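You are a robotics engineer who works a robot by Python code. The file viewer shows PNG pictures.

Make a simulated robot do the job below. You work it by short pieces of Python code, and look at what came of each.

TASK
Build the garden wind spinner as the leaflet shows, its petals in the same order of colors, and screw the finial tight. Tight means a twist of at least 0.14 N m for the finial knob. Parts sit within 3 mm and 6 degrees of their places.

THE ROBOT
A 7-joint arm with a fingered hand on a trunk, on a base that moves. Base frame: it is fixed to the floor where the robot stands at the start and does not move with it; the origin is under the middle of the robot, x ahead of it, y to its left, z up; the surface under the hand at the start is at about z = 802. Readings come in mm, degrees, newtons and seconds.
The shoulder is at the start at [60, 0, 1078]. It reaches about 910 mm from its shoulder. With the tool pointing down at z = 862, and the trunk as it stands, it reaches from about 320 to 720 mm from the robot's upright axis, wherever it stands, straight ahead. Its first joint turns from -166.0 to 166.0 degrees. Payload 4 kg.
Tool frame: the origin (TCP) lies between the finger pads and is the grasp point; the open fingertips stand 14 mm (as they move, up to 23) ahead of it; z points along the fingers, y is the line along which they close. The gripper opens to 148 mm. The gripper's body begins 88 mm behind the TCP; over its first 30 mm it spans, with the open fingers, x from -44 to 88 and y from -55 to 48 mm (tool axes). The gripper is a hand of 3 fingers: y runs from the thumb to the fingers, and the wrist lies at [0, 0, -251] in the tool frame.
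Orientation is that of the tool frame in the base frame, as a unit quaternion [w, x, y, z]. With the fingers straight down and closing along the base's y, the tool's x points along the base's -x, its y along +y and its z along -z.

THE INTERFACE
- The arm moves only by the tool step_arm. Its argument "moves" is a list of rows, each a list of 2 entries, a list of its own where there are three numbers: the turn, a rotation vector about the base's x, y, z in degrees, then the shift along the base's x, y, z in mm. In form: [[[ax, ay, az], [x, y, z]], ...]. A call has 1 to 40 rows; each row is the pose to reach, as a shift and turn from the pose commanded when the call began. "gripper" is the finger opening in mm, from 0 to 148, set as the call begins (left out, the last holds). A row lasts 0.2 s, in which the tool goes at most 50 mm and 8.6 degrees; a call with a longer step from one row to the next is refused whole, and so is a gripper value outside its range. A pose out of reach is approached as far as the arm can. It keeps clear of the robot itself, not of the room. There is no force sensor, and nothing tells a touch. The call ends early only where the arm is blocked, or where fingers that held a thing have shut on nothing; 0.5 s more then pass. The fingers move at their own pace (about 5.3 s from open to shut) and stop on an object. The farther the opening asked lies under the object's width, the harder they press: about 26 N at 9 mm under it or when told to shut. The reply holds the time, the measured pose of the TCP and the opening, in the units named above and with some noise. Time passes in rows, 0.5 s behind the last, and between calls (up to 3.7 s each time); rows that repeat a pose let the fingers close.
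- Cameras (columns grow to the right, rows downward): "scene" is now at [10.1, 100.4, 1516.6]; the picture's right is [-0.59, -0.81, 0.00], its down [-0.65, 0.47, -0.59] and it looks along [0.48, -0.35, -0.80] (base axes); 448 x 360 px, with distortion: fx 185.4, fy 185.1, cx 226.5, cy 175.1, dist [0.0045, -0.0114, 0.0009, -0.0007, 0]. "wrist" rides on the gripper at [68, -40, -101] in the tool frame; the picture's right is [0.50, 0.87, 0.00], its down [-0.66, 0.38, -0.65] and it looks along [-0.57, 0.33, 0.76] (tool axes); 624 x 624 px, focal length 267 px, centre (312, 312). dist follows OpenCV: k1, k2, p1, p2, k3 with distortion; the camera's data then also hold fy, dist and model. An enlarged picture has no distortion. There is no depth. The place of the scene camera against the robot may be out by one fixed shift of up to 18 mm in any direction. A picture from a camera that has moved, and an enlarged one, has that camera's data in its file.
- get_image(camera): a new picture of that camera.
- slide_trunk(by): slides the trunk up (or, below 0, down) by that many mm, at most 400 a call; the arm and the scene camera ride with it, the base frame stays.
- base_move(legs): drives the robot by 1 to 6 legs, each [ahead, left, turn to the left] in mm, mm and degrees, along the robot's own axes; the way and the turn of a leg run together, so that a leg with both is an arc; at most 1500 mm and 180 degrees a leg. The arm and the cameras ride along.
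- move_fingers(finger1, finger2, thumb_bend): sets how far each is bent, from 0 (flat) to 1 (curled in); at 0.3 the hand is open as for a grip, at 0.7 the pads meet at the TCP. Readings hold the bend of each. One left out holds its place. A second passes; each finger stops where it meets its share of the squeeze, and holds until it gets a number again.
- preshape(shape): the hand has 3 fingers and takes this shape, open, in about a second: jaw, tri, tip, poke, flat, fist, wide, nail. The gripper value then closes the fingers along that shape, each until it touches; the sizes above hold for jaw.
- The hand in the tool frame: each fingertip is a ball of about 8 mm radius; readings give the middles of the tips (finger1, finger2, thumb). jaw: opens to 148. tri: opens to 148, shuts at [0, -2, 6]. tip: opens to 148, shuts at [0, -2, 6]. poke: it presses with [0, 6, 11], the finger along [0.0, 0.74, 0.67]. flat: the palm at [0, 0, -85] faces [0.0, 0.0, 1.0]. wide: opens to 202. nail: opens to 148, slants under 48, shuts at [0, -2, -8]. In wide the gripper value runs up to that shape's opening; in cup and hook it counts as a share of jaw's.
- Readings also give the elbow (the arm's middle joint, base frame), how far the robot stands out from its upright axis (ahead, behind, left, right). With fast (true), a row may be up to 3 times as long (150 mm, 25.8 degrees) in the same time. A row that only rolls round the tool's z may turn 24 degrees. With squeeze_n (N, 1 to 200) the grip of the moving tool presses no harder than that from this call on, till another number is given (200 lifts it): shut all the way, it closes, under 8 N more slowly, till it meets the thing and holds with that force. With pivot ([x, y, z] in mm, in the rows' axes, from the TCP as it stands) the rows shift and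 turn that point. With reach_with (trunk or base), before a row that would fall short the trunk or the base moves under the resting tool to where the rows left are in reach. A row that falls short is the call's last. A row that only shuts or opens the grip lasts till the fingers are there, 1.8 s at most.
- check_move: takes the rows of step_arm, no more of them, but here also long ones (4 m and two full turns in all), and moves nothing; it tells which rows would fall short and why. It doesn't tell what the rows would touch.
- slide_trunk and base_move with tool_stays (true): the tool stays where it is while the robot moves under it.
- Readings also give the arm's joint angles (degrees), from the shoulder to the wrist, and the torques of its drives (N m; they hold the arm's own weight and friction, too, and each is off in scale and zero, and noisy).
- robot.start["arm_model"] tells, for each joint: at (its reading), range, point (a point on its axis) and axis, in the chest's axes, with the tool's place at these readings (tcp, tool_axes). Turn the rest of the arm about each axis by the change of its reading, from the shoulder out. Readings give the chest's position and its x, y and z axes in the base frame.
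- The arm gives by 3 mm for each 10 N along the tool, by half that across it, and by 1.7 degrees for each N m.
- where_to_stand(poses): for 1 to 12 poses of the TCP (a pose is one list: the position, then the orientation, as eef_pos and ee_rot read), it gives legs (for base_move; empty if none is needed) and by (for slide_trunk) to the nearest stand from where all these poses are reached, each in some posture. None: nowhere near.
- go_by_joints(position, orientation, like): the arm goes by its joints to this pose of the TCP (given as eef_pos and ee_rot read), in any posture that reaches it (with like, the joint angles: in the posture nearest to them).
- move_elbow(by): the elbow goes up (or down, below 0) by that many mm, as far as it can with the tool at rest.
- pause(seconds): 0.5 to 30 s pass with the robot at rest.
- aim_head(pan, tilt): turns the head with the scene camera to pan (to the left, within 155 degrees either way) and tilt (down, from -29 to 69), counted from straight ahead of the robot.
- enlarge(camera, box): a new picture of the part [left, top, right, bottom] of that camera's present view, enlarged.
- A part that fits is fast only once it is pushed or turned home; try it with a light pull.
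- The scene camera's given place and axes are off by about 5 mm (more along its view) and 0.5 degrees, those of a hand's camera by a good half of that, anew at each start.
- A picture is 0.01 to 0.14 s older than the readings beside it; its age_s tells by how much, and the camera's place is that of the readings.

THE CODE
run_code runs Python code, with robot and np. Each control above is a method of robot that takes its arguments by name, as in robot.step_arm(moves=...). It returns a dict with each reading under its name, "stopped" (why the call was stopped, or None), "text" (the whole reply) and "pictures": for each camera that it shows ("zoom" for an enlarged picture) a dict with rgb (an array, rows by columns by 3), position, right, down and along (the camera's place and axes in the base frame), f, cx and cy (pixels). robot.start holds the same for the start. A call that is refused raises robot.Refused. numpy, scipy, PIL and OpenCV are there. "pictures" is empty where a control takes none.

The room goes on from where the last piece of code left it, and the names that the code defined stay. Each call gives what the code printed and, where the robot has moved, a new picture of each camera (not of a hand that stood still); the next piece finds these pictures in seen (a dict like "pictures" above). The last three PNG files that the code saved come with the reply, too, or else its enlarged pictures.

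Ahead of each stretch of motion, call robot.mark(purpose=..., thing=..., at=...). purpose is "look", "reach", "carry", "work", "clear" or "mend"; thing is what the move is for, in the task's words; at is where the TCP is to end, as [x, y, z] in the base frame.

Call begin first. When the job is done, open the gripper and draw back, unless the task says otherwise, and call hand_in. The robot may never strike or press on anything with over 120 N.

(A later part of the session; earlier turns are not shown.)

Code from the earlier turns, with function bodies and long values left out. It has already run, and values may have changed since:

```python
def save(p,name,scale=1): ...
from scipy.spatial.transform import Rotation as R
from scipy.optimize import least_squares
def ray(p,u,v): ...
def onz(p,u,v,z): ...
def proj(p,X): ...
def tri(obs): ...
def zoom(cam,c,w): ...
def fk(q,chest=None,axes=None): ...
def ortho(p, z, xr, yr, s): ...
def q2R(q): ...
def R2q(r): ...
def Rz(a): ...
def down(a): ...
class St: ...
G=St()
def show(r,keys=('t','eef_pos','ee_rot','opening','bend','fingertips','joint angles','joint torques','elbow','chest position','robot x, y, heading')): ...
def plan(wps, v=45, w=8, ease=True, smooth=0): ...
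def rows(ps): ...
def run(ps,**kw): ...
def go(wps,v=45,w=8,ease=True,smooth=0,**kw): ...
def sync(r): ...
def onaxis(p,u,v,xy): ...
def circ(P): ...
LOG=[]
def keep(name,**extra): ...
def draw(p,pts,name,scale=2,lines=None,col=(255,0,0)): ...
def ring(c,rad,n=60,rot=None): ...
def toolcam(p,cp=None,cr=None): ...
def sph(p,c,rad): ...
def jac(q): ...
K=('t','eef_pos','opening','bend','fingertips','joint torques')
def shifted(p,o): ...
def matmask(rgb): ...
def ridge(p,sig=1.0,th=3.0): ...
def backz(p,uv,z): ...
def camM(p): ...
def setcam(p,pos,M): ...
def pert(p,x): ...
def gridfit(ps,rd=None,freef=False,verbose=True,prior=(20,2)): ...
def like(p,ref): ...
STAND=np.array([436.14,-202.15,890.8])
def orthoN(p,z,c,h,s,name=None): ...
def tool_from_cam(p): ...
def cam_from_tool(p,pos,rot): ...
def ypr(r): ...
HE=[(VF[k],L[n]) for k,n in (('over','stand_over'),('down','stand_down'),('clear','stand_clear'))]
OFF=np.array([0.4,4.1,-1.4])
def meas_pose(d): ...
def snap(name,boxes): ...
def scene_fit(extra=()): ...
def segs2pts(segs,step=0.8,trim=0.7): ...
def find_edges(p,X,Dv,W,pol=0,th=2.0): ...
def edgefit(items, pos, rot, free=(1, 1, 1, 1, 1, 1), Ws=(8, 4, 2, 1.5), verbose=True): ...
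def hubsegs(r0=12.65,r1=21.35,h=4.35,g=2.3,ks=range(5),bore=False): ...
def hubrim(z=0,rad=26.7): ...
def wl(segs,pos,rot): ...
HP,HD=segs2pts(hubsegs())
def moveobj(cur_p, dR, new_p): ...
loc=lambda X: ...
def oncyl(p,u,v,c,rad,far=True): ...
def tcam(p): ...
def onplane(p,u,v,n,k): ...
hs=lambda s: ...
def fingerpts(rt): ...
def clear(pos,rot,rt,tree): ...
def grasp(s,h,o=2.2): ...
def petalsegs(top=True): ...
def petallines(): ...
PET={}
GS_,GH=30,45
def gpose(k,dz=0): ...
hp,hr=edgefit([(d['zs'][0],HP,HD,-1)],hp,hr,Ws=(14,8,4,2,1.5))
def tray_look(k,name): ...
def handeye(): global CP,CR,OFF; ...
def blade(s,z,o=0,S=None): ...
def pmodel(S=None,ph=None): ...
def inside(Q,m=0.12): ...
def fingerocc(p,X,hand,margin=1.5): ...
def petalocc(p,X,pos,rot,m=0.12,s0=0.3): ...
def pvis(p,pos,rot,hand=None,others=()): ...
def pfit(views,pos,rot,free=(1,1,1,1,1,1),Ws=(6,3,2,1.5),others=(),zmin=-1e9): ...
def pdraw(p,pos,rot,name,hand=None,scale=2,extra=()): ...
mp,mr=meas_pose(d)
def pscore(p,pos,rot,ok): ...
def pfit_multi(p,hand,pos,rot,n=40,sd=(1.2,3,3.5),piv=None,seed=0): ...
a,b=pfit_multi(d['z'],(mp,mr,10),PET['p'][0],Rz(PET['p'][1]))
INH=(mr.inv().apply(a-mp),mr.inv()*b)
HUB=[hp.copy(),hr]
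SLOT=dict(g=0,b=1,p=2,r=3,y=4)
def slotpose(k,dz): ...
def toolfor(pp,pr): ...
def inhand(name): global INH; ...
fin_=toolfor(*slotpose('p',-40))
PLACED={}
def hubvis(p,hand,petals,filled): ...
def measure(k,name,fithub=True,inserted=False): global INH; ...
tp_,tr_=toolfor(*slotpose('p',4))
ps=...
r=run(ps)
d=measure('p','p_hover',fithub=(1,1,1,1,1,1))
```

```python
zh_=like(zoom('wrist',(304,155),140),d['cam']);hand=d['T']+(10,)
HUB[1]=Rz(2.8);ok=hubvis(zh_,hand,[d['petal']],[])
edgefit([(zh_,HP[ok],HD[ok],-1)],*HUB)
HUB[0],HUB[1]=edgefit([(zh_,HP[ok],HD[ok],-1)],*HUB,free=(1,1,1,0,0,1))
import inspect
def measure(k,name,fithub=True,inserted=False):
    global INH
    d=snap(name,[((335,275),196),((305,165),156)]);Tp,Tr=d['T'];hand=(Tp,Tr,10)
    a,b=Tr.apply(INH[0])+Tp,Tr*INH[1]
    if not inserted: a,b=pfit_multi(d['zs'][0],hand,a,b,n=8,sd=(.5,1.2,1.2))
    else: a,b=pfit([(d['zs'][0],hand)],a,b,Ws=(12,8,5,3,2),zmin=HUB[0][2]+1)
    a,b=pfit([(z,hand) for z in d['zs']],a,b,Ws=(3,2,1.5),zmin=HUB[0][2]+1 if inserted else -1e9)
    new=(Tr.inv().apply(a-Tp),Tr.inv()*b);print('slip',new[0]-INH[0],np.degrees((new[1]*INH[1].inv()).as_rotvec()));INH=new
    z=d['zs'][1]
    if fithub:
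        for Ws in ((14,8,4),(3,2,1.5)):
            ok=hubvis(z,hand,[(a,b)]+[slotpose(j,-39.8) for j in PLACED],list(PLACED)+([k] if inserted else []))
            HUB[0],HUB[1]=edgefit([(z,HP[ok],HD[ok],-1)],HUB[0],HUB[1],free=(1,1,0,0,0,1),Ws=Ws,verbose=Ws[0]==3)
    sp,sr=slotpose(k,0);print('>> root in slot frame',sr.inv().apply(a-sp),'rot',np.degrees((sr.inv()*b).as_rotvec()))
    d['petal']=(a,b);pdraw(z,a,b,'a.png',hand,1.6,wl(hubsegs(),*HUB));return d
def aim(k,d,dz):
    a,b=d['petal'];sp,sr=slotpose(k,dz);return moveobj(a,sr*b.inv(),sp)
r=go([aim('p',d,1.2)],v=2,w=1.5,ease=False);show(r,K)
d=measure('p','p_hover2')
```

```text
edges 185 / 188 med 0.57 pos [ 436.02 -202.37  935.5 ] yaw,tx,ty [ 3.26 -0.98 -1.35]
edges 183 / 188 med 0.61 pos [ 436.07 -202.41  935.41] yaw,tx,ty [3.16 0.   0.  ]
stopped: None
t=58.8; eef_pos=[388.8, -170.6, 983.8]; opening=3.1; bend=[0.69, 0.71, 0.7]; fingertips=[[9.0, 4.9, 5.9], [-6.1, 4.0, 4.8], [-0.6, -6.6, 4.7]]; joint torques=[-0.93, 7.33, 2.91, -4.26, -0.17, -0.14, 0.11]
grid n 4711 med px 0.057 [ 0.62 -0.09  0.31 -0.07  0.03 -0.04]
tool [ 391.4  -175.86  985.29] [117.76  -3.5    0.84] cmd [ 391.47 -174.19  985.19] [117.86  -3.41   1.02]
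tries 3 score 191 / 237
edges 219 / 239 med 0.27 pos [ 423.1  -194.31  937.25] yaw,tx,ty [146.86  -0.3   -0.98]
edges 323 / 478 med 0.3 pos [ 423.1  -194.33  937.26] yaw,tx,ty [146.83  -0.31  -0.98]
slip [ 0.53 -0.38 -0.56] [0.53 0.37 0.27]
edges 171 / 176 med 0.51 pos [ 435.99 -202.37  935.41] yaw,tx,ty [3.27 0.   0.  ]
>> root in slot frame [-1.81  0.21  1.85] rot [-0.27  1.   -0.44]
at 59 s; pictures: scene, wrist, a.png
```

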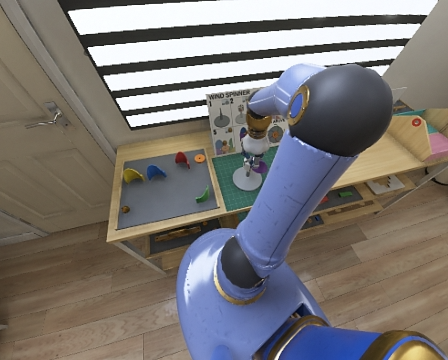

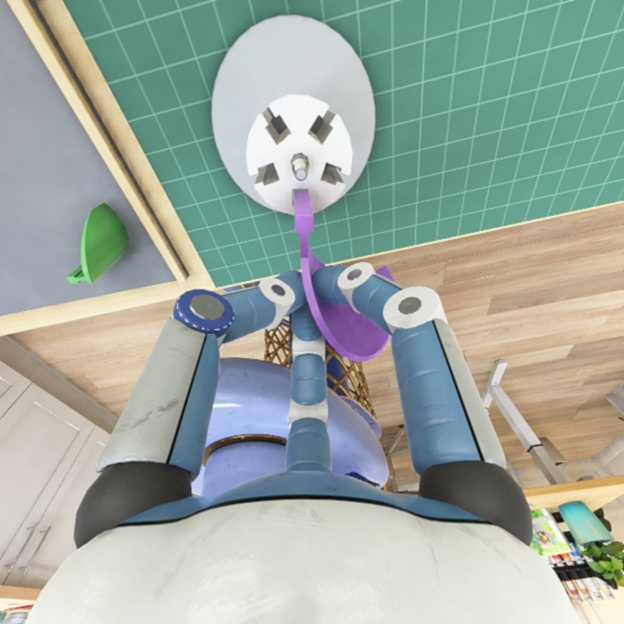

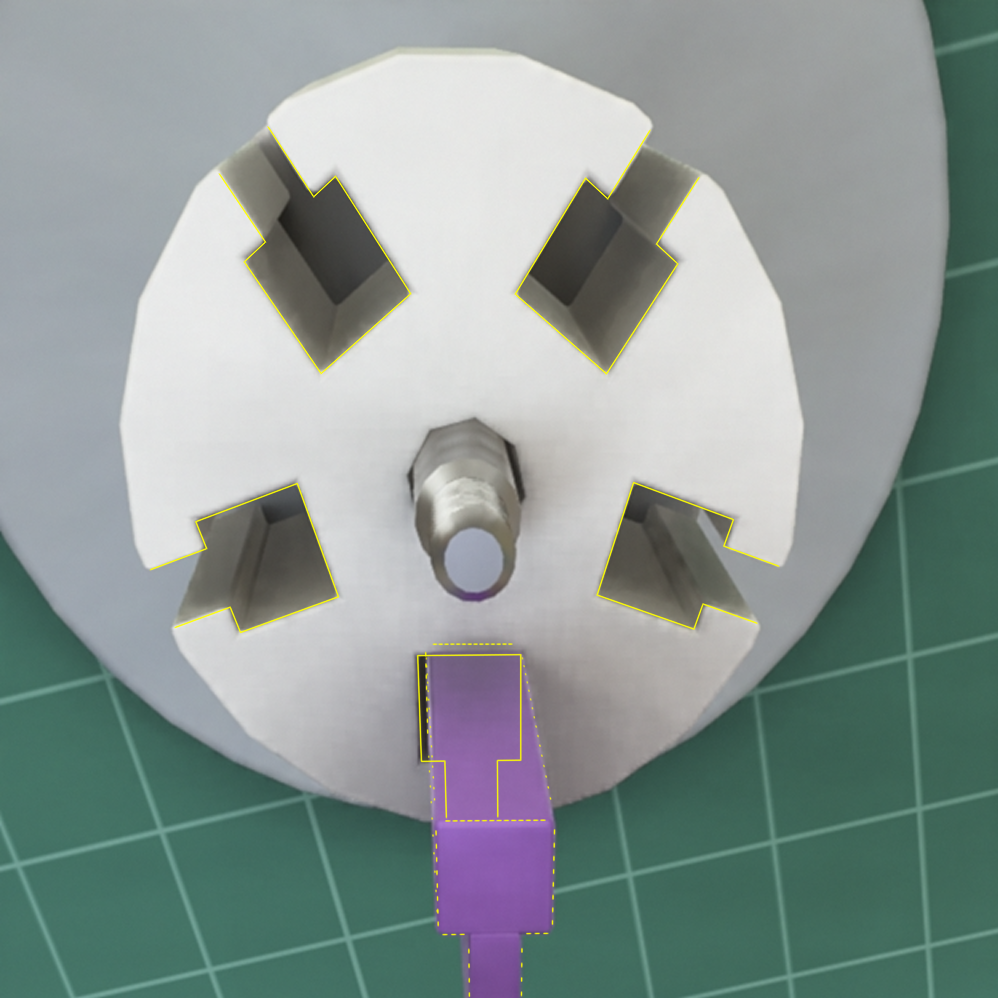

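```python
def chroma(p):
    if '_c' not in p:
        g=p['rgb'].astype(np.float32);c=(g/(g.sum(2,keepdims=True)+30))*600
        q={k:v for k,v in p.items() if k[0]!='_'};q['rgb']=c;p['_c']=q
    return p['_c']
def pfit2(views,pos,rot,Ws=(4,3,2,1.5),zmin=-1e9,Wb=14,verbose=True):
    P,D,tag=pmodel();ib=np.zeros(len(P),bool);ib[56:70]=True
    for it,W in enumerate(Ws):
        ob=[]
        for p,hand in views:
            X=rot.apply(P)+pos;ok=pvis(p,pos,rot,hand)&(X[:,2]>np.where(np.isin(tag,['root','neck']),zmin,-1e9))
            e_,n_,o2=find_edges(p,X,rot.apply(D),W);m=ok&o2&~ib;ob.append((p,P[m],e_[m],n_[m],False))
            if zmin<0:
                e_,n_,o2=find_edges(chroma(p),X[ib],rot.apply(D[ib]),Wb);s_=((e_-proj(p,X[ib]))*n_).sum(1);o2&=np.abs(s_-np.median(s_))<1.5
                ob.append((p,P[ib][o2],e_[o2],n_[o2],True))
        fs=max(W/5,.4)
        def res(x):
            b=R.from_rotvec(np.radians(x[3:]))*rot;o=[]
            for p,Q,e_,n_,hard in ob:
                if len(Q)==0: continue
                v=((proj(p,b.apply(Q)+pos+x[:3])-e_)*n_).sum(1);o.append(v*1.5 if hard else np.sign(v)*fs*np.sqrt(np.log1p((v/fs)**2)))
            return np.concatenate(o)
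        s=least_squares(res,np.zeros(6));pos=pos+s.x[:3];rot=R.from_rotvec(np.radians(s.x[3:]))*rot
    if verbose:print('petal n',len(s.fun),'med',np.median(np.abs(s.fun)).round(2),pos,rot.as_euler('zxy',degrees=True))
    return pos,rot
def measure(k,name,fithub=True,inserted=False,d=None):
    global INH
    d=d or snap(name,[((335,275),196),((305,165),156)]);Tp,Tr=d['T'];hand=(Tp,Tr,10)
    a,b=Tr.apply(INH[0])+Tp,Tr*INH[1]
    if not inserted: a,b=pfit_multi(d['zs'][0],hand,a,b,n=8,sd=(.5,1.2,1.2))
    else: a,b=pfit([(d['zs'][0],hand)],a,b,Ws=(12,8,5,3,2),zmin=HUB[0][2]+1)
    a,b=pfit2([(z,hand) for z in d['zs']],a,b,zmin=HUB[0][2]+1 if inserted else -1e9)
    new=(Tr.inv().apply(a-Tp),Tr.inv()*b);print('slip',new[0]-INH[0],np.degrees((new[1]*INH[1].inv()).as_rotvec()));INH=new
    z=d['zs'][1]
    if fithub:
        for Ws in ((14,8,4),(3,2,1.5)):
            ok=hubvis(z,hand,[(a,b)]+[slotpose(j,-39.8) for j in PLACED],list(PLACED)+([k] if inserted else []))
            HUB[0],HUB[1]=edgefit([(z,HP[ok],HD[ok],-1)],HUB[0],HUB[1],free=(1,1,0,0,0,1),Ws=Ws,verbose=Ws[0]==3)
    sp,sr=slotpose(k,0);print('>> root in slot frame',sr.inv().apply(a-sp),'rot',np.degrees((sr.inv()*b).as_rotvec()))
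    d['petal']=(a,b);pdraw(z,a,b,'a.png',hand,1.6,wl(hubsegs(),*HUB));return d
HUB[0][2]=935.7
measure('p','',False,d=LOG[-2]);d=measure('p','',d=LOG[-1]);pdraw(d['zs'][0],*d['petal'],'b.png',d['T']+(10,),1.6)
s5=zoom('scene',(254,163),50);s5=like(s5,scene_fit());pdraw(s5,*d['petal'],'c.png',None,3,wl(hubsegs(),*HUB))
```

```text
tries 2 score 202 / 239
edges 228 / 237 med 0.25 pos [ 421.96 -192.52  940.38] yaw,tx,ty [149.72   0.63  -0.34]
petal n 320 med 0.28 [ 421.99 -192.53  940.43] [149.71   0.63  -0.37]
slip [-0.49  0.35  0.52] [-0.48 -0.33 -0.24]
>> root in slot frame [ 0.1  -0.71  4.73] rot [-0.73 -0.02  2.44]
tries 2 score 192 / 238
edges 221 / 239 med 0.28 pos [ 423.11 -194.31  937.26] yaw,tx,ty [146.86  -0.3   -0.98]
petal n 317 med 0.18 [ 422.51 -193.97  936.83] [147.29  -0.17  -0.17]
slip [-0.13 -0.02 -0.11] [-0.16 -0.15 -0.26]
edges 174 / 176 med 0.54 pos [ 436.04 -202.38  935.7 ] yaw,tx,ty [3.24 0.   0.  ]
>> root in slot frame [-1.07  0.25  1.13] rot [0.05 0.23 0.05]
grid n 1508 med px 0.045 [ 0.3  -0.32  0.77  0.04  0.03 -0.  ]
at 59 s; pictures: a.png, b.png, c.png
```

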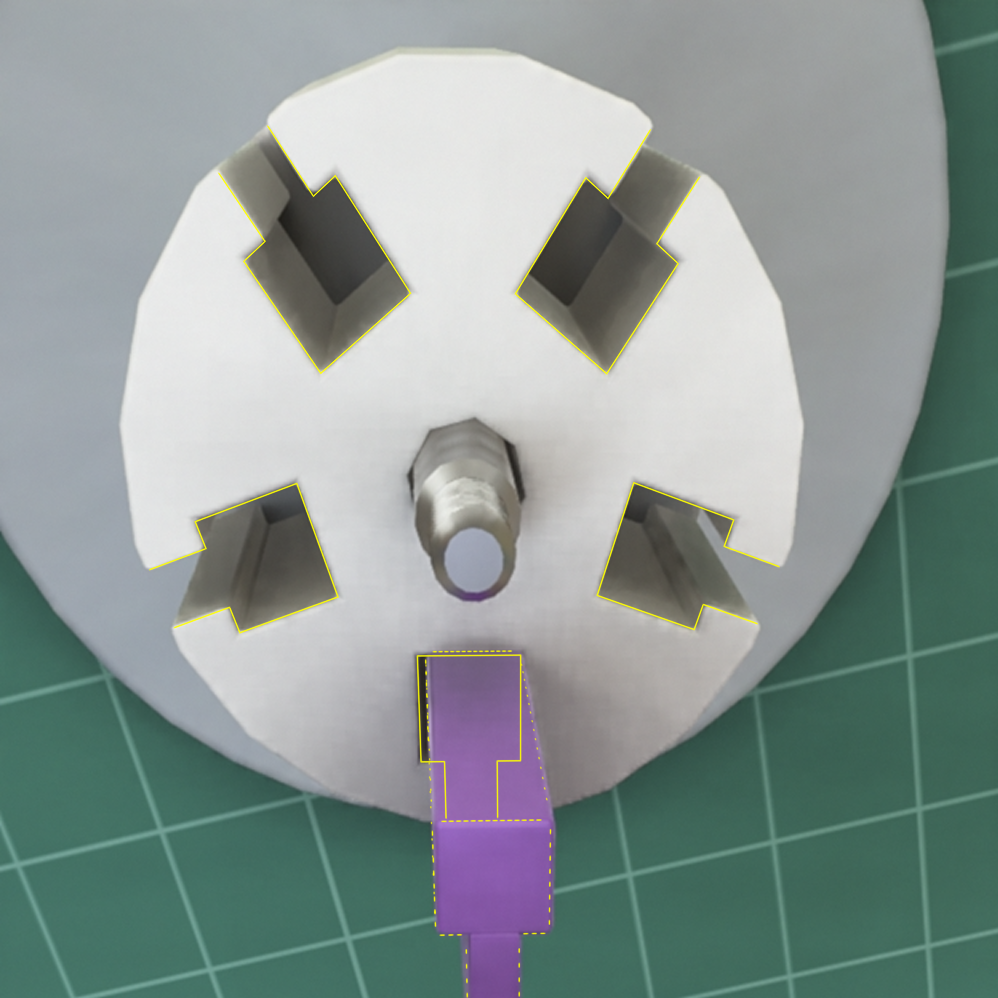

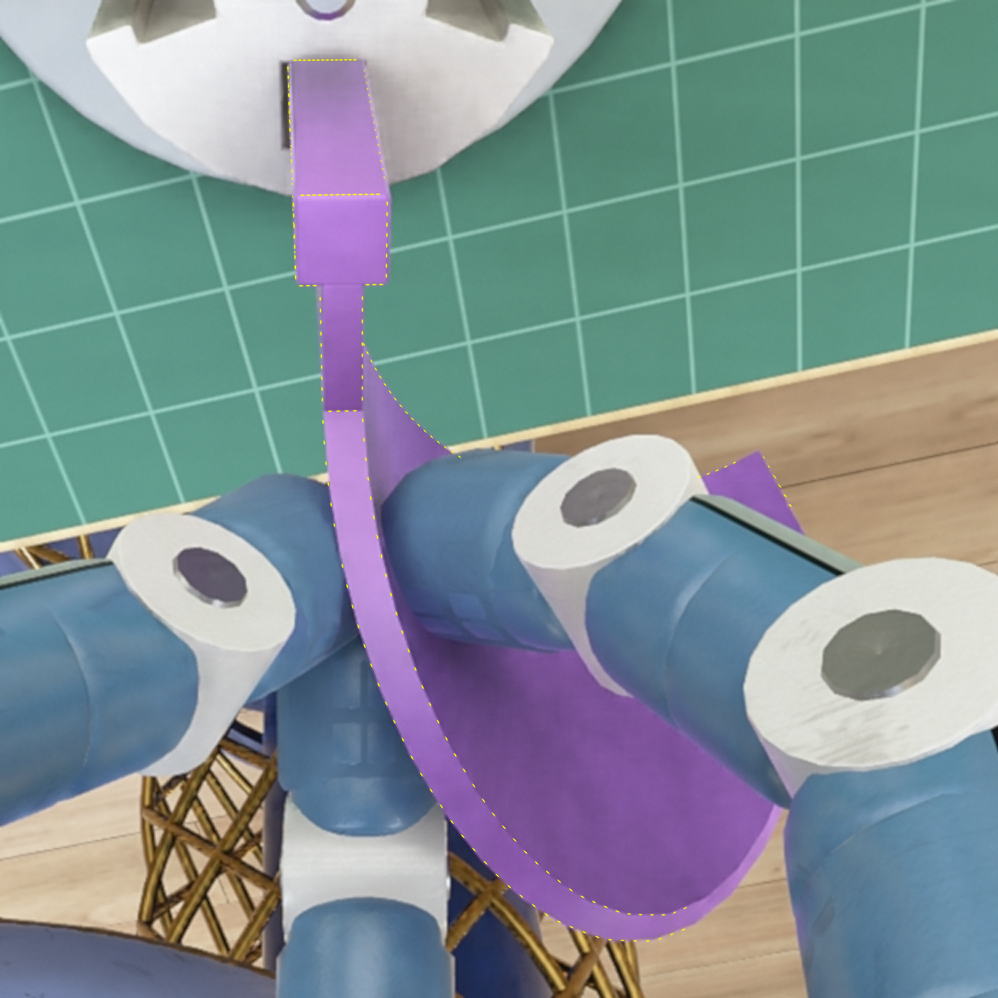

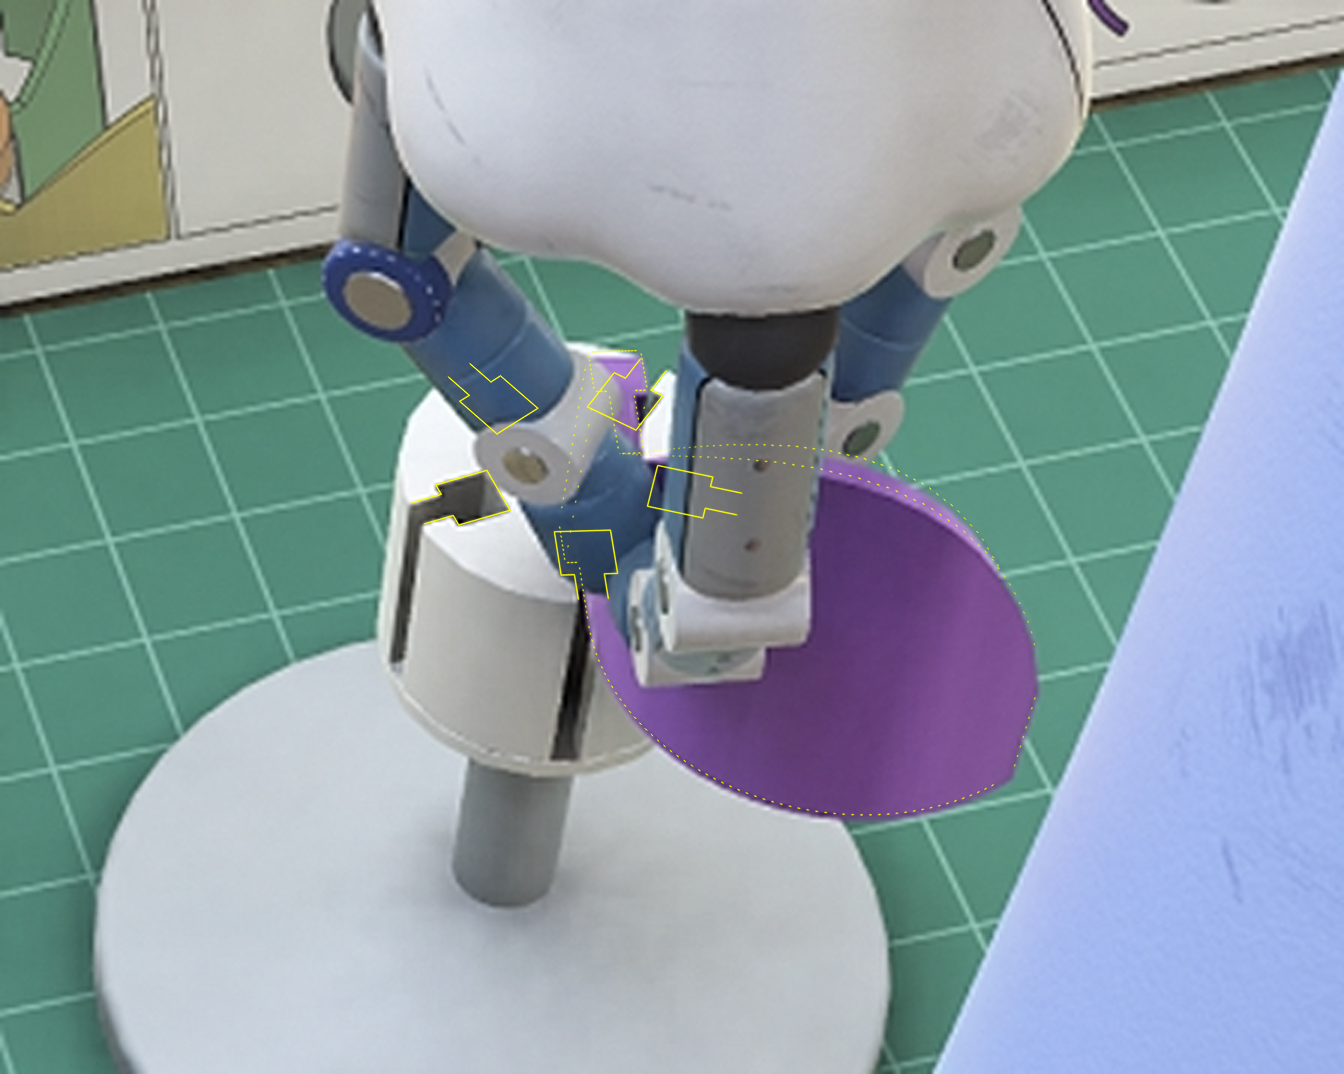

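```python
def shift_to(k,d,dz):
    a,b=d['petal'];return G.p+slotpose(k,dz)[0]-a,G.r
def err(k,d):
    a,b=d['petal'];sp,sr=slotpose(k,0);return sr.inv().apply(a-sp),np.degrees((sr.inv()*b).as_rotvec())
r=run([shift_to('p',d,1.0)]);d=measure('p','p_hover3');e_,ro=err('p',d)
if max(abs(e_[:2]))<.33:
    r=go([shift_to('p',d,-4)],v=2,ease=False);show(r,K);d=measure('p','p_in1',inserted=True)
```

```text
grid n 4661 med px 0.055 [ 1.08 -0.55  0.13 -0.03  0.04 -0.03]
tool [ 391.32 -174.12  984.78] [117.81  -3.49   0.84] cmd [ 390.71 -173.4   985.06] [117.86  -3.41   1.02]
tries 1 score 196 / 237
edges 222 / 240 med 0.23 pos [ 423.21 -192.57  936.85] yaw,tx,ty [146.87  -0.4   -1.16]
petal n 329 med 0.24 [ 422.38 -192.32  936.17] [147.06  -0.29  -0.26]
slip [0.07 0.12 0.15] [0.02 0.14 0.29]
edges 175 / 178 med 0.61 pos [ 436.06 -202.39  935.7 ] yaw,tx,ty [3.26 0.   0.  ]
>> root in slot frame [-0.05 -1.06  0.47] rot [ 0.1   0.37 -0.2 ]
at 59 s; pictures: scene, wrist, a.png
```

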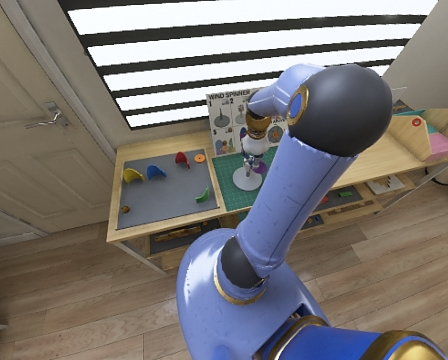

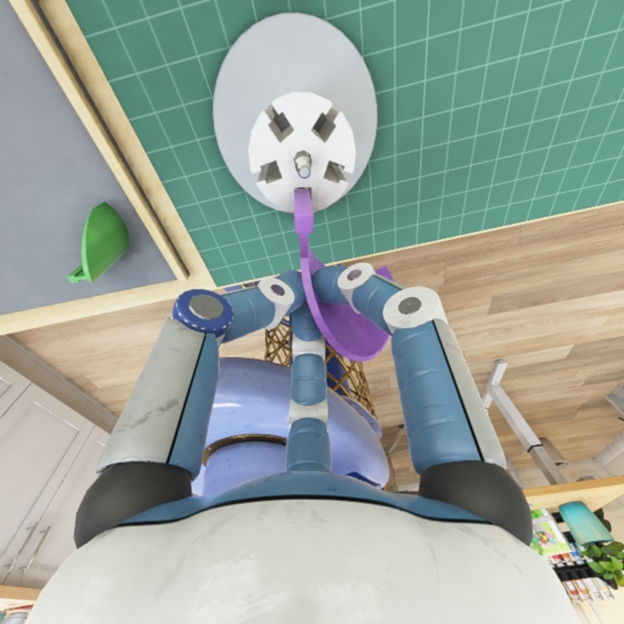

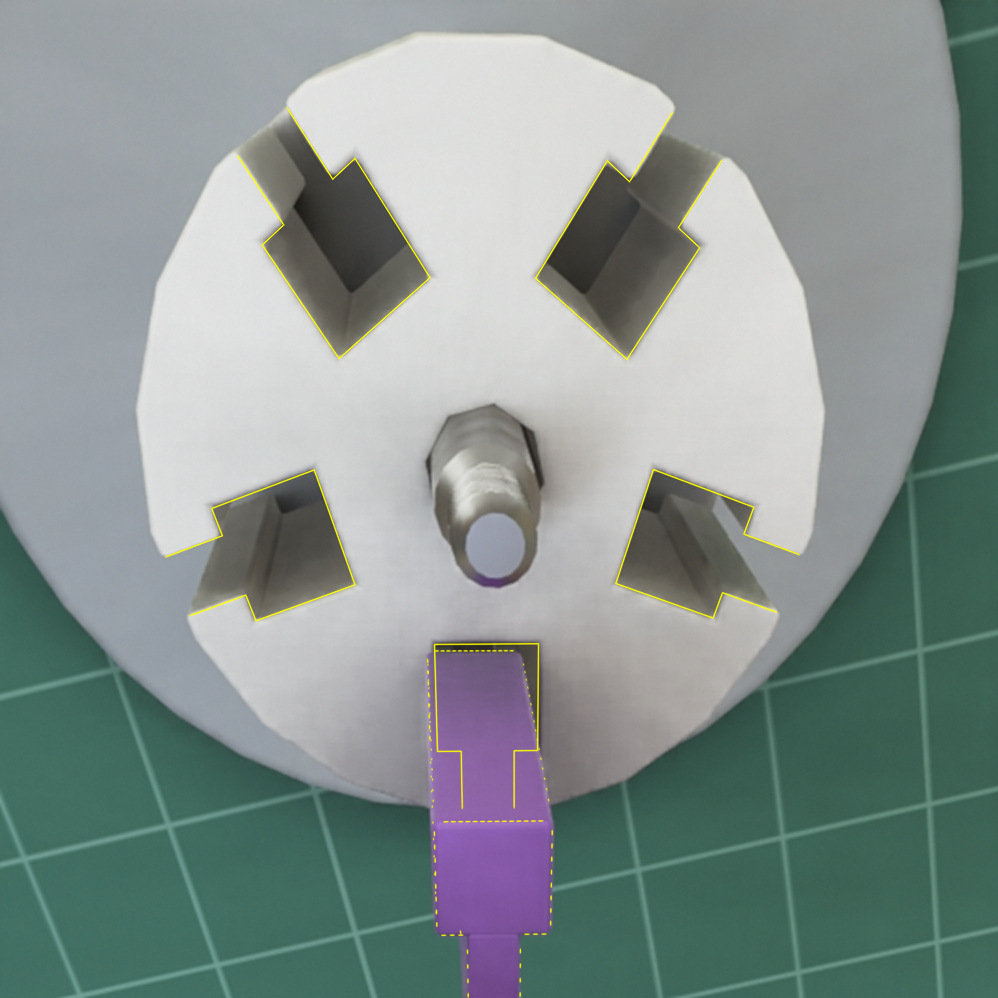

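```python
def quick():
    w=robot.get_image(camera='wrist')['pictures']['wrist'];w=like(w,HE[-1][0]);c=pert(w,gridfit(w,prior=(3,.5),verbose=False));P,Rr=tool_from_cam(c);print(G.last['t'],'tool',P,ypr(Rr),'err',P-G.p,'chest',G.last['chest position'],G.last['joint angles'])
quick()
for i in range(2):
    G.last=robot.pause(seconds=0.6);quick()
```

```text
59.5 tool [ 391.32 -174.12  984.78] [117.81  -3.49   0.84] err [ 0.62 -0.72 -0.28] chest [68.8, 88.0, 1077.1] [-84.4, -13.9, -121.3, 120.7, -19.3, 52.0, 126.4]
60.1 tool [ 391.18 -174.22  984.75] [117.82  -3.48   0.87] err [ 0.47 -0.81 -0.31] chest [68.8, 87.9, 1077.1] [-84.4, -13.9, -121.3, 120.7, -19.3, 52.1, 126.4]
60.7 tool [ 391.18 -174.23  984.76] [117.82  -3.48   0.87] err [ 0.47 -0.83 -0.31] chest [68.8, 87.9, 1077.1] [-84.4, -13.9, -121.3, 120.7, -19.3, 52.1, 126.4]
at 61 s; pictures: scene, wrist
```

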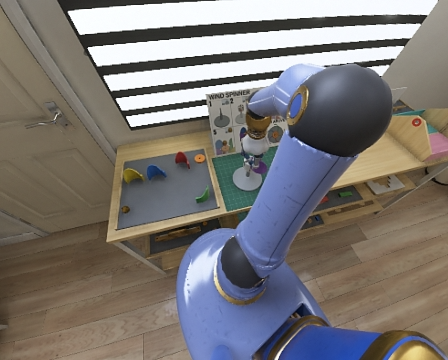

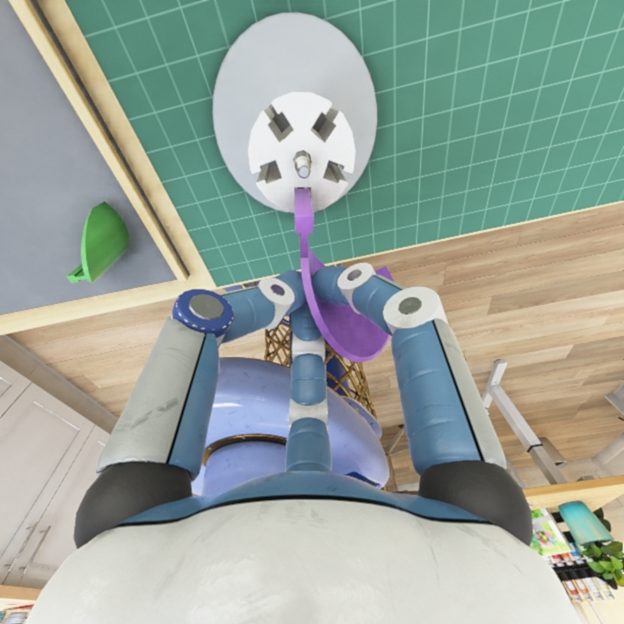

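```python
sp,sr=slotpose('p',0)
r=run([(G.p+sr.apply([0,0.8,0.3]),G.r)]);print(r['joint angles']);d=measure('p','p_hover4');e_,ro=err('p',d);print(d['T'][0]-G.p)
if max(abs(e_[:2]))<.33:
    r=go([shift_to('p',d,-3)],v=2,ease=False);show(r,K);d=measure('p','p_in1',inserted=True);print(d['T'][0]-G.p)
```

```text
[-84.2, -13.9, -121.3, 120.6, -19.2, 52.1, 126.1]
grid n 4648 med px 0.058 [ 1.04 -0.37 -0.36 -0.06  0.13  0.01]
tool [ 390.6  -175.1   985.16] [117.82  -3.47   0.86] cmd [ 390.27 -174.08  985.36] [117.86  -3.41   1.02]
tries 1 score 191 / 237
edges 225 / 240 med 0.29 pos [ 422.67 -193.82  937.59] yaw,tx,ty [146.58  -0.65  -1.49]
petal n 321 med 0.25 [ 421.84 -193.38  936.93] [147.01  -0.45  -0.45]
slip [ 0.2  -0.11 -0.39] [0.09 0.25 0.07]
edges 173 / 176 med 0.54 pos [ 436.04 -202.39  935.7 ] yaw,tx,ty [3.24 0.   0.  ]
>> root in slot frame [-0.18  0.11  1.23] rot [ 0.13  0.62 -0.23]
[ 0.32 -1.02 -0.21]
stopped: None
t=62.5; eef_pos=[387.0, -171.1, 979.0]; opening=3.2; bend=[0.69, 0.71, 0.69]; fingertips=[[9.0, 5.3, 4.3], [-6.1, 4.0, 4.8], [-0.6, -6.6, 4.7]]; joint torques=[-0.49, 8.37, 2.88, -3.98, -0.11, -0.13, 0.03]
grid n 4675 med px 0.056 [ 0.52  0.05  0.02  0.09  0.01 -0.01]
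tool [ 390.54 -175.35  980.76] [117.83  -3.48   0.88] cmd [ 390.18 -173.89  981.13] [117.86  -3.41   1.02]
edges 207 / 214 med 0.37 pos [ 421.97 -193.48  932.72] yaw,tx,ty [147.15  -0.33  -0.73]
petal n 273 med 0.25 [ 421.94 -193.48  932.72] [147.24  -0.37  -0.68]
slip [-0.04 -0.21 -0.2 ] [ 0.26  0.05 -0.2 ]
edges 171 / 176 med 0.58 pos [ 436.05 -202.38  935.7 ] yaw,tx,ty [3.24 0.   0.  ]
>> root in slot frame [-0.32  0.15 -2.98] rot [-0.05  0.77  0.  ]
[ 0.36 -1.45 -0.37]
at 62 s; pictures: scene, wrist, a.png
```

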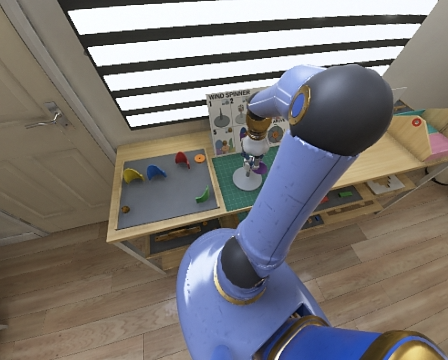

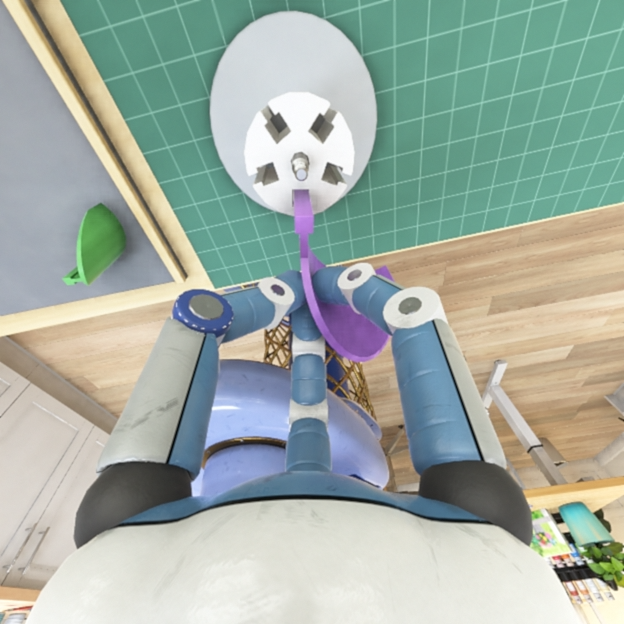

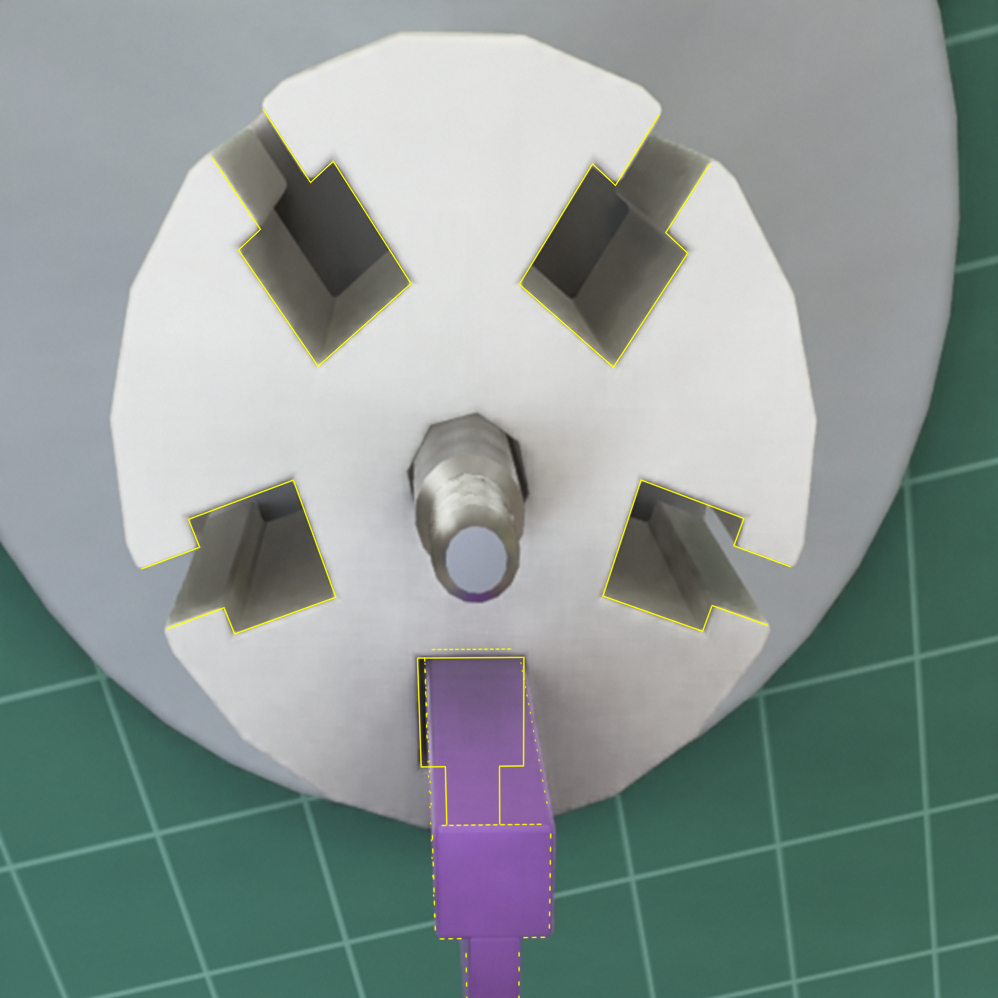

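```python
r=go([(G.p+sr.apply([0.1,-0.1,-17]),G.r)],v=6,ease=False);show(r,K);d=measure('p','p_in2',inserted=True);e_,ro=err('p',d)
if e_[2]<-18.5:
    r=go([(G.p+[0,0,-41-e_[2]],G.r)],v=6);show(r,K);d=measure('p','p_in3',inserted=True)
```

```text
stopped: None
t=63.6; eef_pos=[387.7, -170.4, 962.1]; opening=3.2; bend=[0.69, 0.71, 0.69]; fingertips=[[9.0, 5.3, 4.3], [-6.1, 4.0, 4.8], [-0.6, -6.6, 4.7]]; joint torques=[-0.38, 8.87, 3.23, -3.65, -0.04, -0.14, 0.02]
grid n 4556 med px 0.051 [-0.08  0.35  0.1   0.03 -0.   -0.01]
tool [ 390.15 -174.74  964.05] [117.81  -3.47   0.88] cmd [ 390.15 -173.75  964.13] [117.86  -3.41   1.02]
edges 192 / 194 med 0.32 pos [ 421.51 -193.38  916.  ] yaw,tx,ty [146.8   -0.78  -0.87]
petal n 240 med 0.24 [ 421.53 -193.43  916.02] [146.74  -0.79  -0.92]
slip [0.48 0.27 0.01] [-0.    0.47  0.51]
edges 172 / 176 med 0.63 pos [ 435.78 -202.13  935.7 ] yaw,tx,ty [3.19 0.   0.  ]
>> root in slot frame [ -0.31   0.4  -19.68] rot [ 0.17  1.2  -0.46]
stopped: None
t=65.1; eef_pos=[387.1, -170.4, 941.2]; opening=3.6; bend=[0.69, 0.71, 0.69]; fingertips=[[9.0, 5.3, 4.3], [-6.1, 4.0, 4.8], [-0.6, -6.6, 4.7]]; joint torques=[-0.29, 9.01, 3.21, -3.09, 0.02, 0.0, 0.01]
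grid n 4332 med px 0.046 [ 0.21 -0.09 -0.55  0.04 -0.02  0.  ]
tool [ 390.11 -174.64  943.1 ] [117.82  -3.51   0.86] cmd [ 390.15 -173.75  942.81] [117.86  -3.41   1.02]
edges 115 / 118 med 0.2 pos [ 422.42 -193.65  896.29] yaw,tx,ty [146.76  -1.29  -2.05]
petal n 116 med 0.2 [ 422.38 -193.64  896.27] [146.77  -1.3   -2.06]
slip [ 0.71 -0.59 -1.16] [0.77 0.93 0.07]
edges 163 / 176 med 0.68 pos [ 435.59 -201.77  935.7 ] yaw,tx,ty [2.78 0.   0.  ]
>> root in slot frame [ -1.5    0.43 -39.43] rot [-0.04  2.44 -0.03]
at 65 s; pictures: scene, wrist, a.png
```

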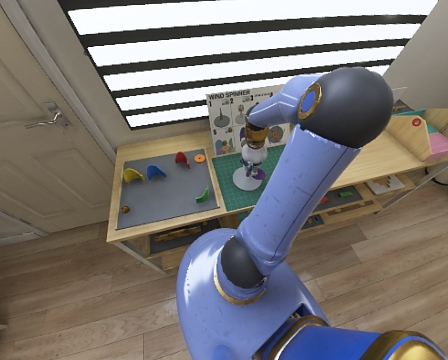

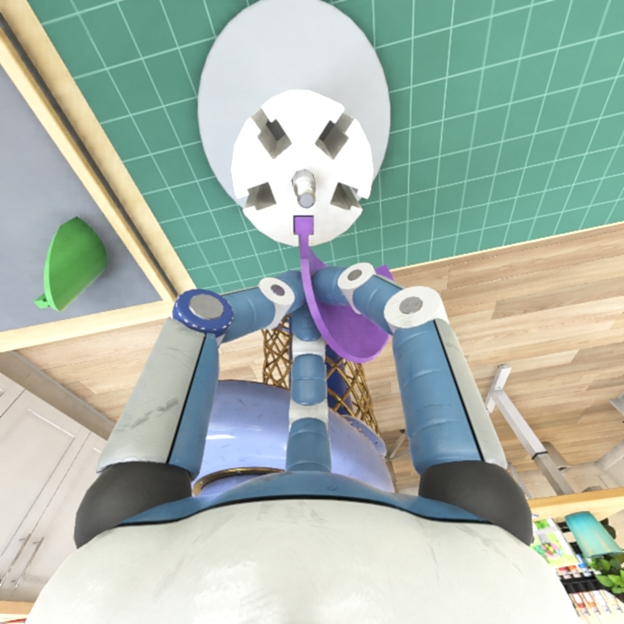

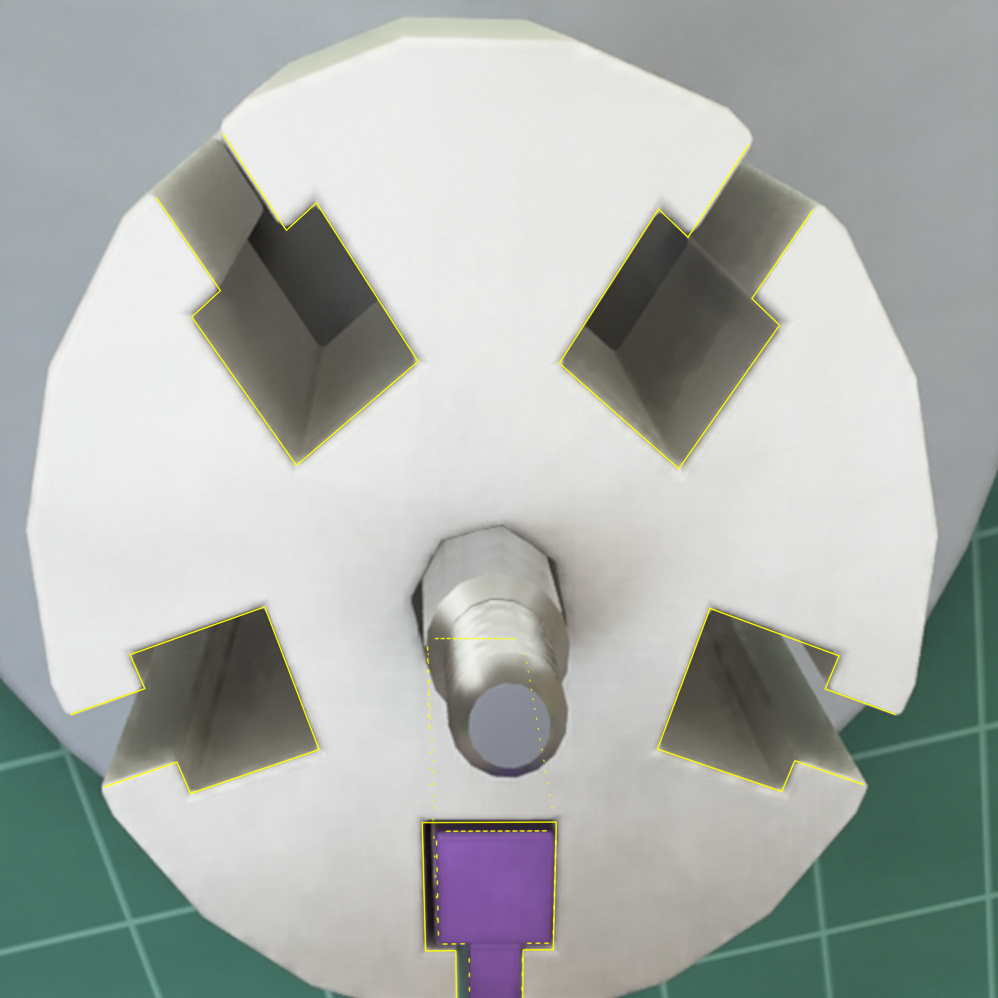

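```python
NAME=dict(p='purple',b='blue',g='green',y='yellow',r='red')
def release(k):
    robot.mark(purpose='clear',thing=NAME[k]+' petal',at=(G.p+OFF+[0,0,55]).round().tolist())
    a=ypr(G.r)[0]
    ps=[(G.p+[0,0,.8],G.r)]*4+[(G.p+[0,0,12],G.r),(G.p+[0,0,35],G.r),(G.p+[0,0,58],down(a))]
    r=run(ps,gripper=30);show(r,K);PLACED[k]=True
    d=snap(k+'_left',[((325,205),170),((305,125),130)]);hand=d['T']+(23,)
    z=d['zs'][1]
    if len(PLACED)<5:
        for Ws in ((14,8,4),(3,2,1.5)):
            ok=hubvis(z,hand,[slotpose(j,-39.8) for j in PLACED],list(PLACED))
            HUB[0],HUB[1]=edgefit([(z,HP[ok],HD[ok],-1)],HUB[0],HUB[1],free=(1,1,0,0,0,1),Ws=Ws,verbose=Ws[0]==3)
    a,b=pfit([(d['zs'][0],hand)],*slotpose(k,-39.8),Ws=(12,8,5,3,2),zmin=HUB[0][2]-1.5)
    sp,sr=slotpose(k,0);print('>> root top in slot frame',sr.inv().apply(a+b.apply([0,0,39.2])-sp),'rot',np.degrees((sr.inv()*b).as_rotvec()))
    draw(z,None,'a.png',1.4,wl(hubsegs(),*HUB));save(zoom('scene',(250,167),56),'b.png',2);return d
d=release('p')
```

```text
stopped: None
t=68.0; eef_pos=[388.0, -169.4, 999.3]; opening=29.9; bend=[0.62, 0.62, 0.62]; fingertips=[[19.4, 11.5, 5.8], [-19.5, 10.9, 5.5], [-0.4, -22.5, 4.6]]; joint torques=[-0.67, 7.38, 2.54, -4.37, -0.1, 0.03, 0.07]
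grid n 4201 med px 0.057 [-0.18 -0.77  0.26  0.04 -0.05  0.03]
tool [ 390.51 -174.33 1001.37] [117.86   0.18  -0.  ] cmd [ 390.15 -173.75 1000.81] [117.86   0.     0.  ]
edges 173 / 176 med 0.64 pos [ 435.55 -202.19  935.7 ] yaw,tx,ty [3.2 0.  0. ]
edges 173 / 184 med 0.19 pos [ 423.37 -194.26  898.59] yaw,tx,ty [146.77  -0.45  -2.07]
>> root top in slot frame [-1.11  0.43  2.07] rot [-0.75  1.98 -0.44]
at 68 s; pictures: scene, wrist, a.png, b.png
```

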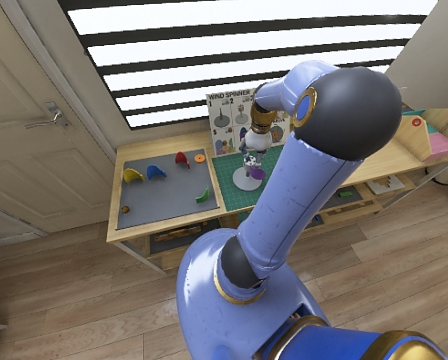

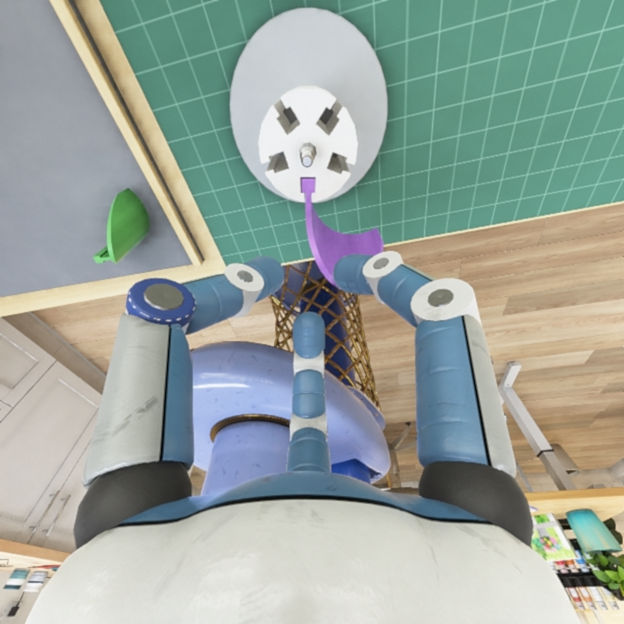

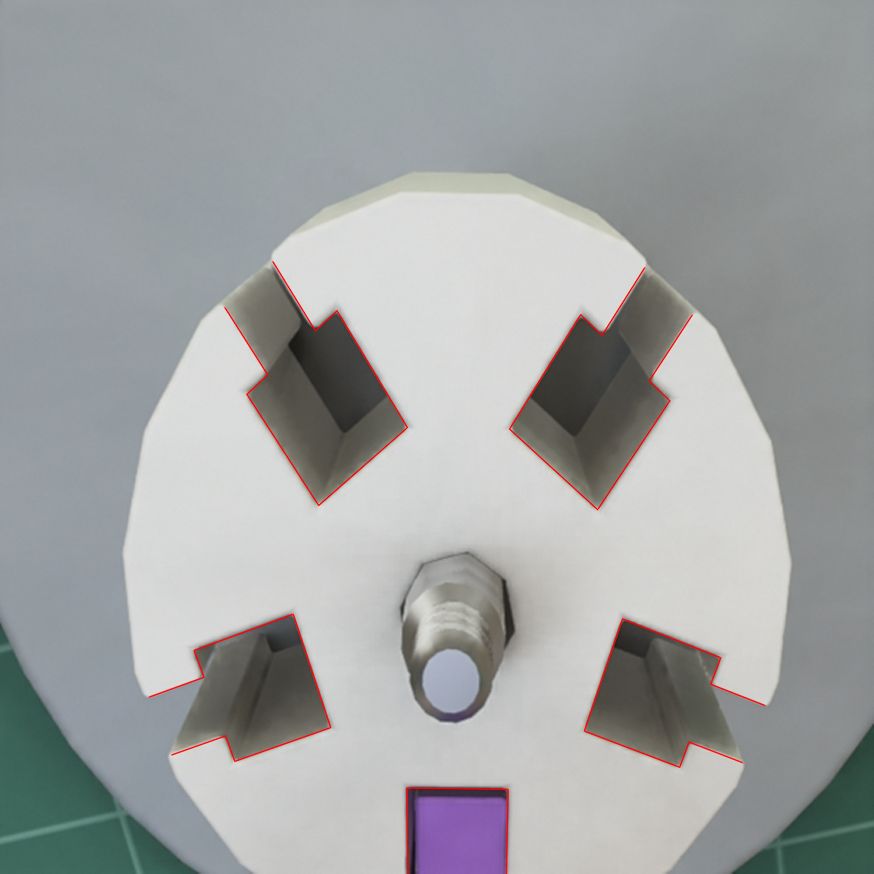

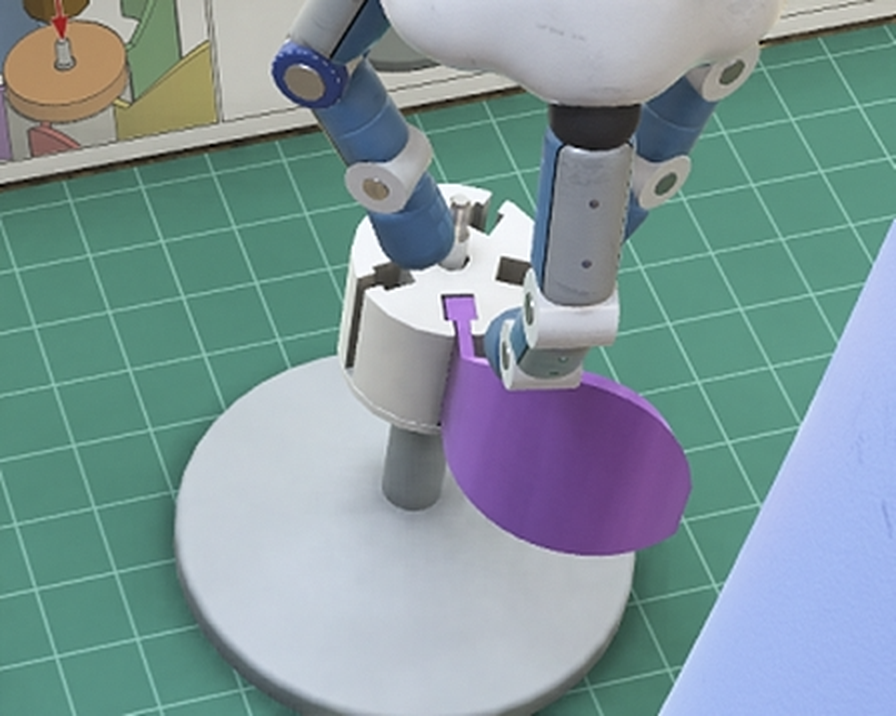

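```python
def travel(pts,a0,a1,tilt1=None,v=45,w=8.4,f0=0.0,f1=1.0,tail=()):
    # smooth path through pts; the yaw goes from a0 to a1 (no wrapping) between the shares f0 and f1 of the way
    P=np.array([G.p]+list(pts),float);seg=np.linalg.norm(np.diff(P,axis=0),axis=1);cum=np.r_[0,np.cumsum(seg)];Tt=cum[-1]
    n=int(np.ceil(max(Tt/v,abs(a1-a0)/w/(f1-f0))+1));st=np.ones(n);st[0]=.55;st[-1]=.45;ss=np.cumsum(st)/st.sum()
    t0=(G.r*down(a0).inv()).as_rotvec();t1=np.zeros(3) if tilt1 is None else (tilt1*down(a1).inv()).as_rotvec();assert np.linalg.norm(t0)<.2 and np.linalg.norm(t1)<.2
    at=lambda s:np.array([np.interp(s,cum,P[:,i]) for i in range(3)]);out=[]
    for f in ss:
        s=f*Tt;h=min(30,s,Tt-s);g=np.clip((f-f0)/(f1-f0),0,1)
        out.append((np.mean([at(s+x) for x in np.linspace(-h,h,9)],0),R.from_rotvec(t0+(t1-t0)*g)*down(a0+(a1-a0)*g)))
    return out+[(np.array(p),out[-1][1]) for p in tail]
def yawnear(r,ref): a=ypr(r)[0];return a+360*round((ref-a)/360)
def reach(k,aref):
    tp_,tr_=gpose(k);robot.mark(purpose='reach',thing=NAME[k]+' petal',at=(tp_+OFF).round().tolist())
    a0=yawnear(G.r,aref);a1=PET[k][1]-30;pts=[G.p+(tp_-G.p)*[.3,.3,0]+[0,0,10],tp_+[0,0,80],tp_+[0,0,40]]
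    try: r=run(travel(pts,a0,a1,w=15))
    except robot.Refused as ex: print(ex);r=run(travel(pts,a0,a1))
    show(r);d=tray_look(k,k+'_above');mp,mr=meas_pose(d)
    a,b=pfit([(d['z'],(mp,mr,22))],PET[k][0],Rz(PET[k][1]),free=(1,1,0,0,0,1),Ws=(16,10,6,3,2,1.5));print('was',PET[k])
    pdraw(d['z'],a,b,'a.png',(mp,mr,22),1.4);d['petal']=(a,b);return d
d=reach('b',-242)
```

```text
row 2 steps farther than a row can; nothing moved
stopped: None
t=74.2; eef_pos=[693.0, 127.3, 896.2]; ee_rot=[-0.001, 0.078, 0.997, 0.0]; opening=29.9; bend=[0.62, 0.62, 0.62]; fingertips=[[19.4, 11.5, 5.8], [-19.5, 10.9, 5.5], [-0.4, -22.5, 4.6]]; joint angles=[-148.5, -71.0, -104.7, 74.2, -67.4, 82.0, -42.4]; joint torques=[-0.81, 20.18, 9.44, -1.77, -0.13, -0.08, 0.09]; elbow=[420.4, -47.9, 1177.0]; chest position=[68.9, 88.0, 1078.4]; robot x, y, heading=[70.6, 88.7, 0.2]
meas [695.68 122.69 898.  ] [-8.91  0.06  0.1 ] cmd [695.82 123.5  899.08] [-8.87  0.    0.  ]
edges 273 / 284 med 0.28 pos [664.9  107.73 808.08] yaw,tx,ty [21.06  0.    0.  ]
was (array([663.98, 108.25, 808.08]), np.float64(21.13090603440998))
at 74 s; pictures: scene, wrist, a.png
```

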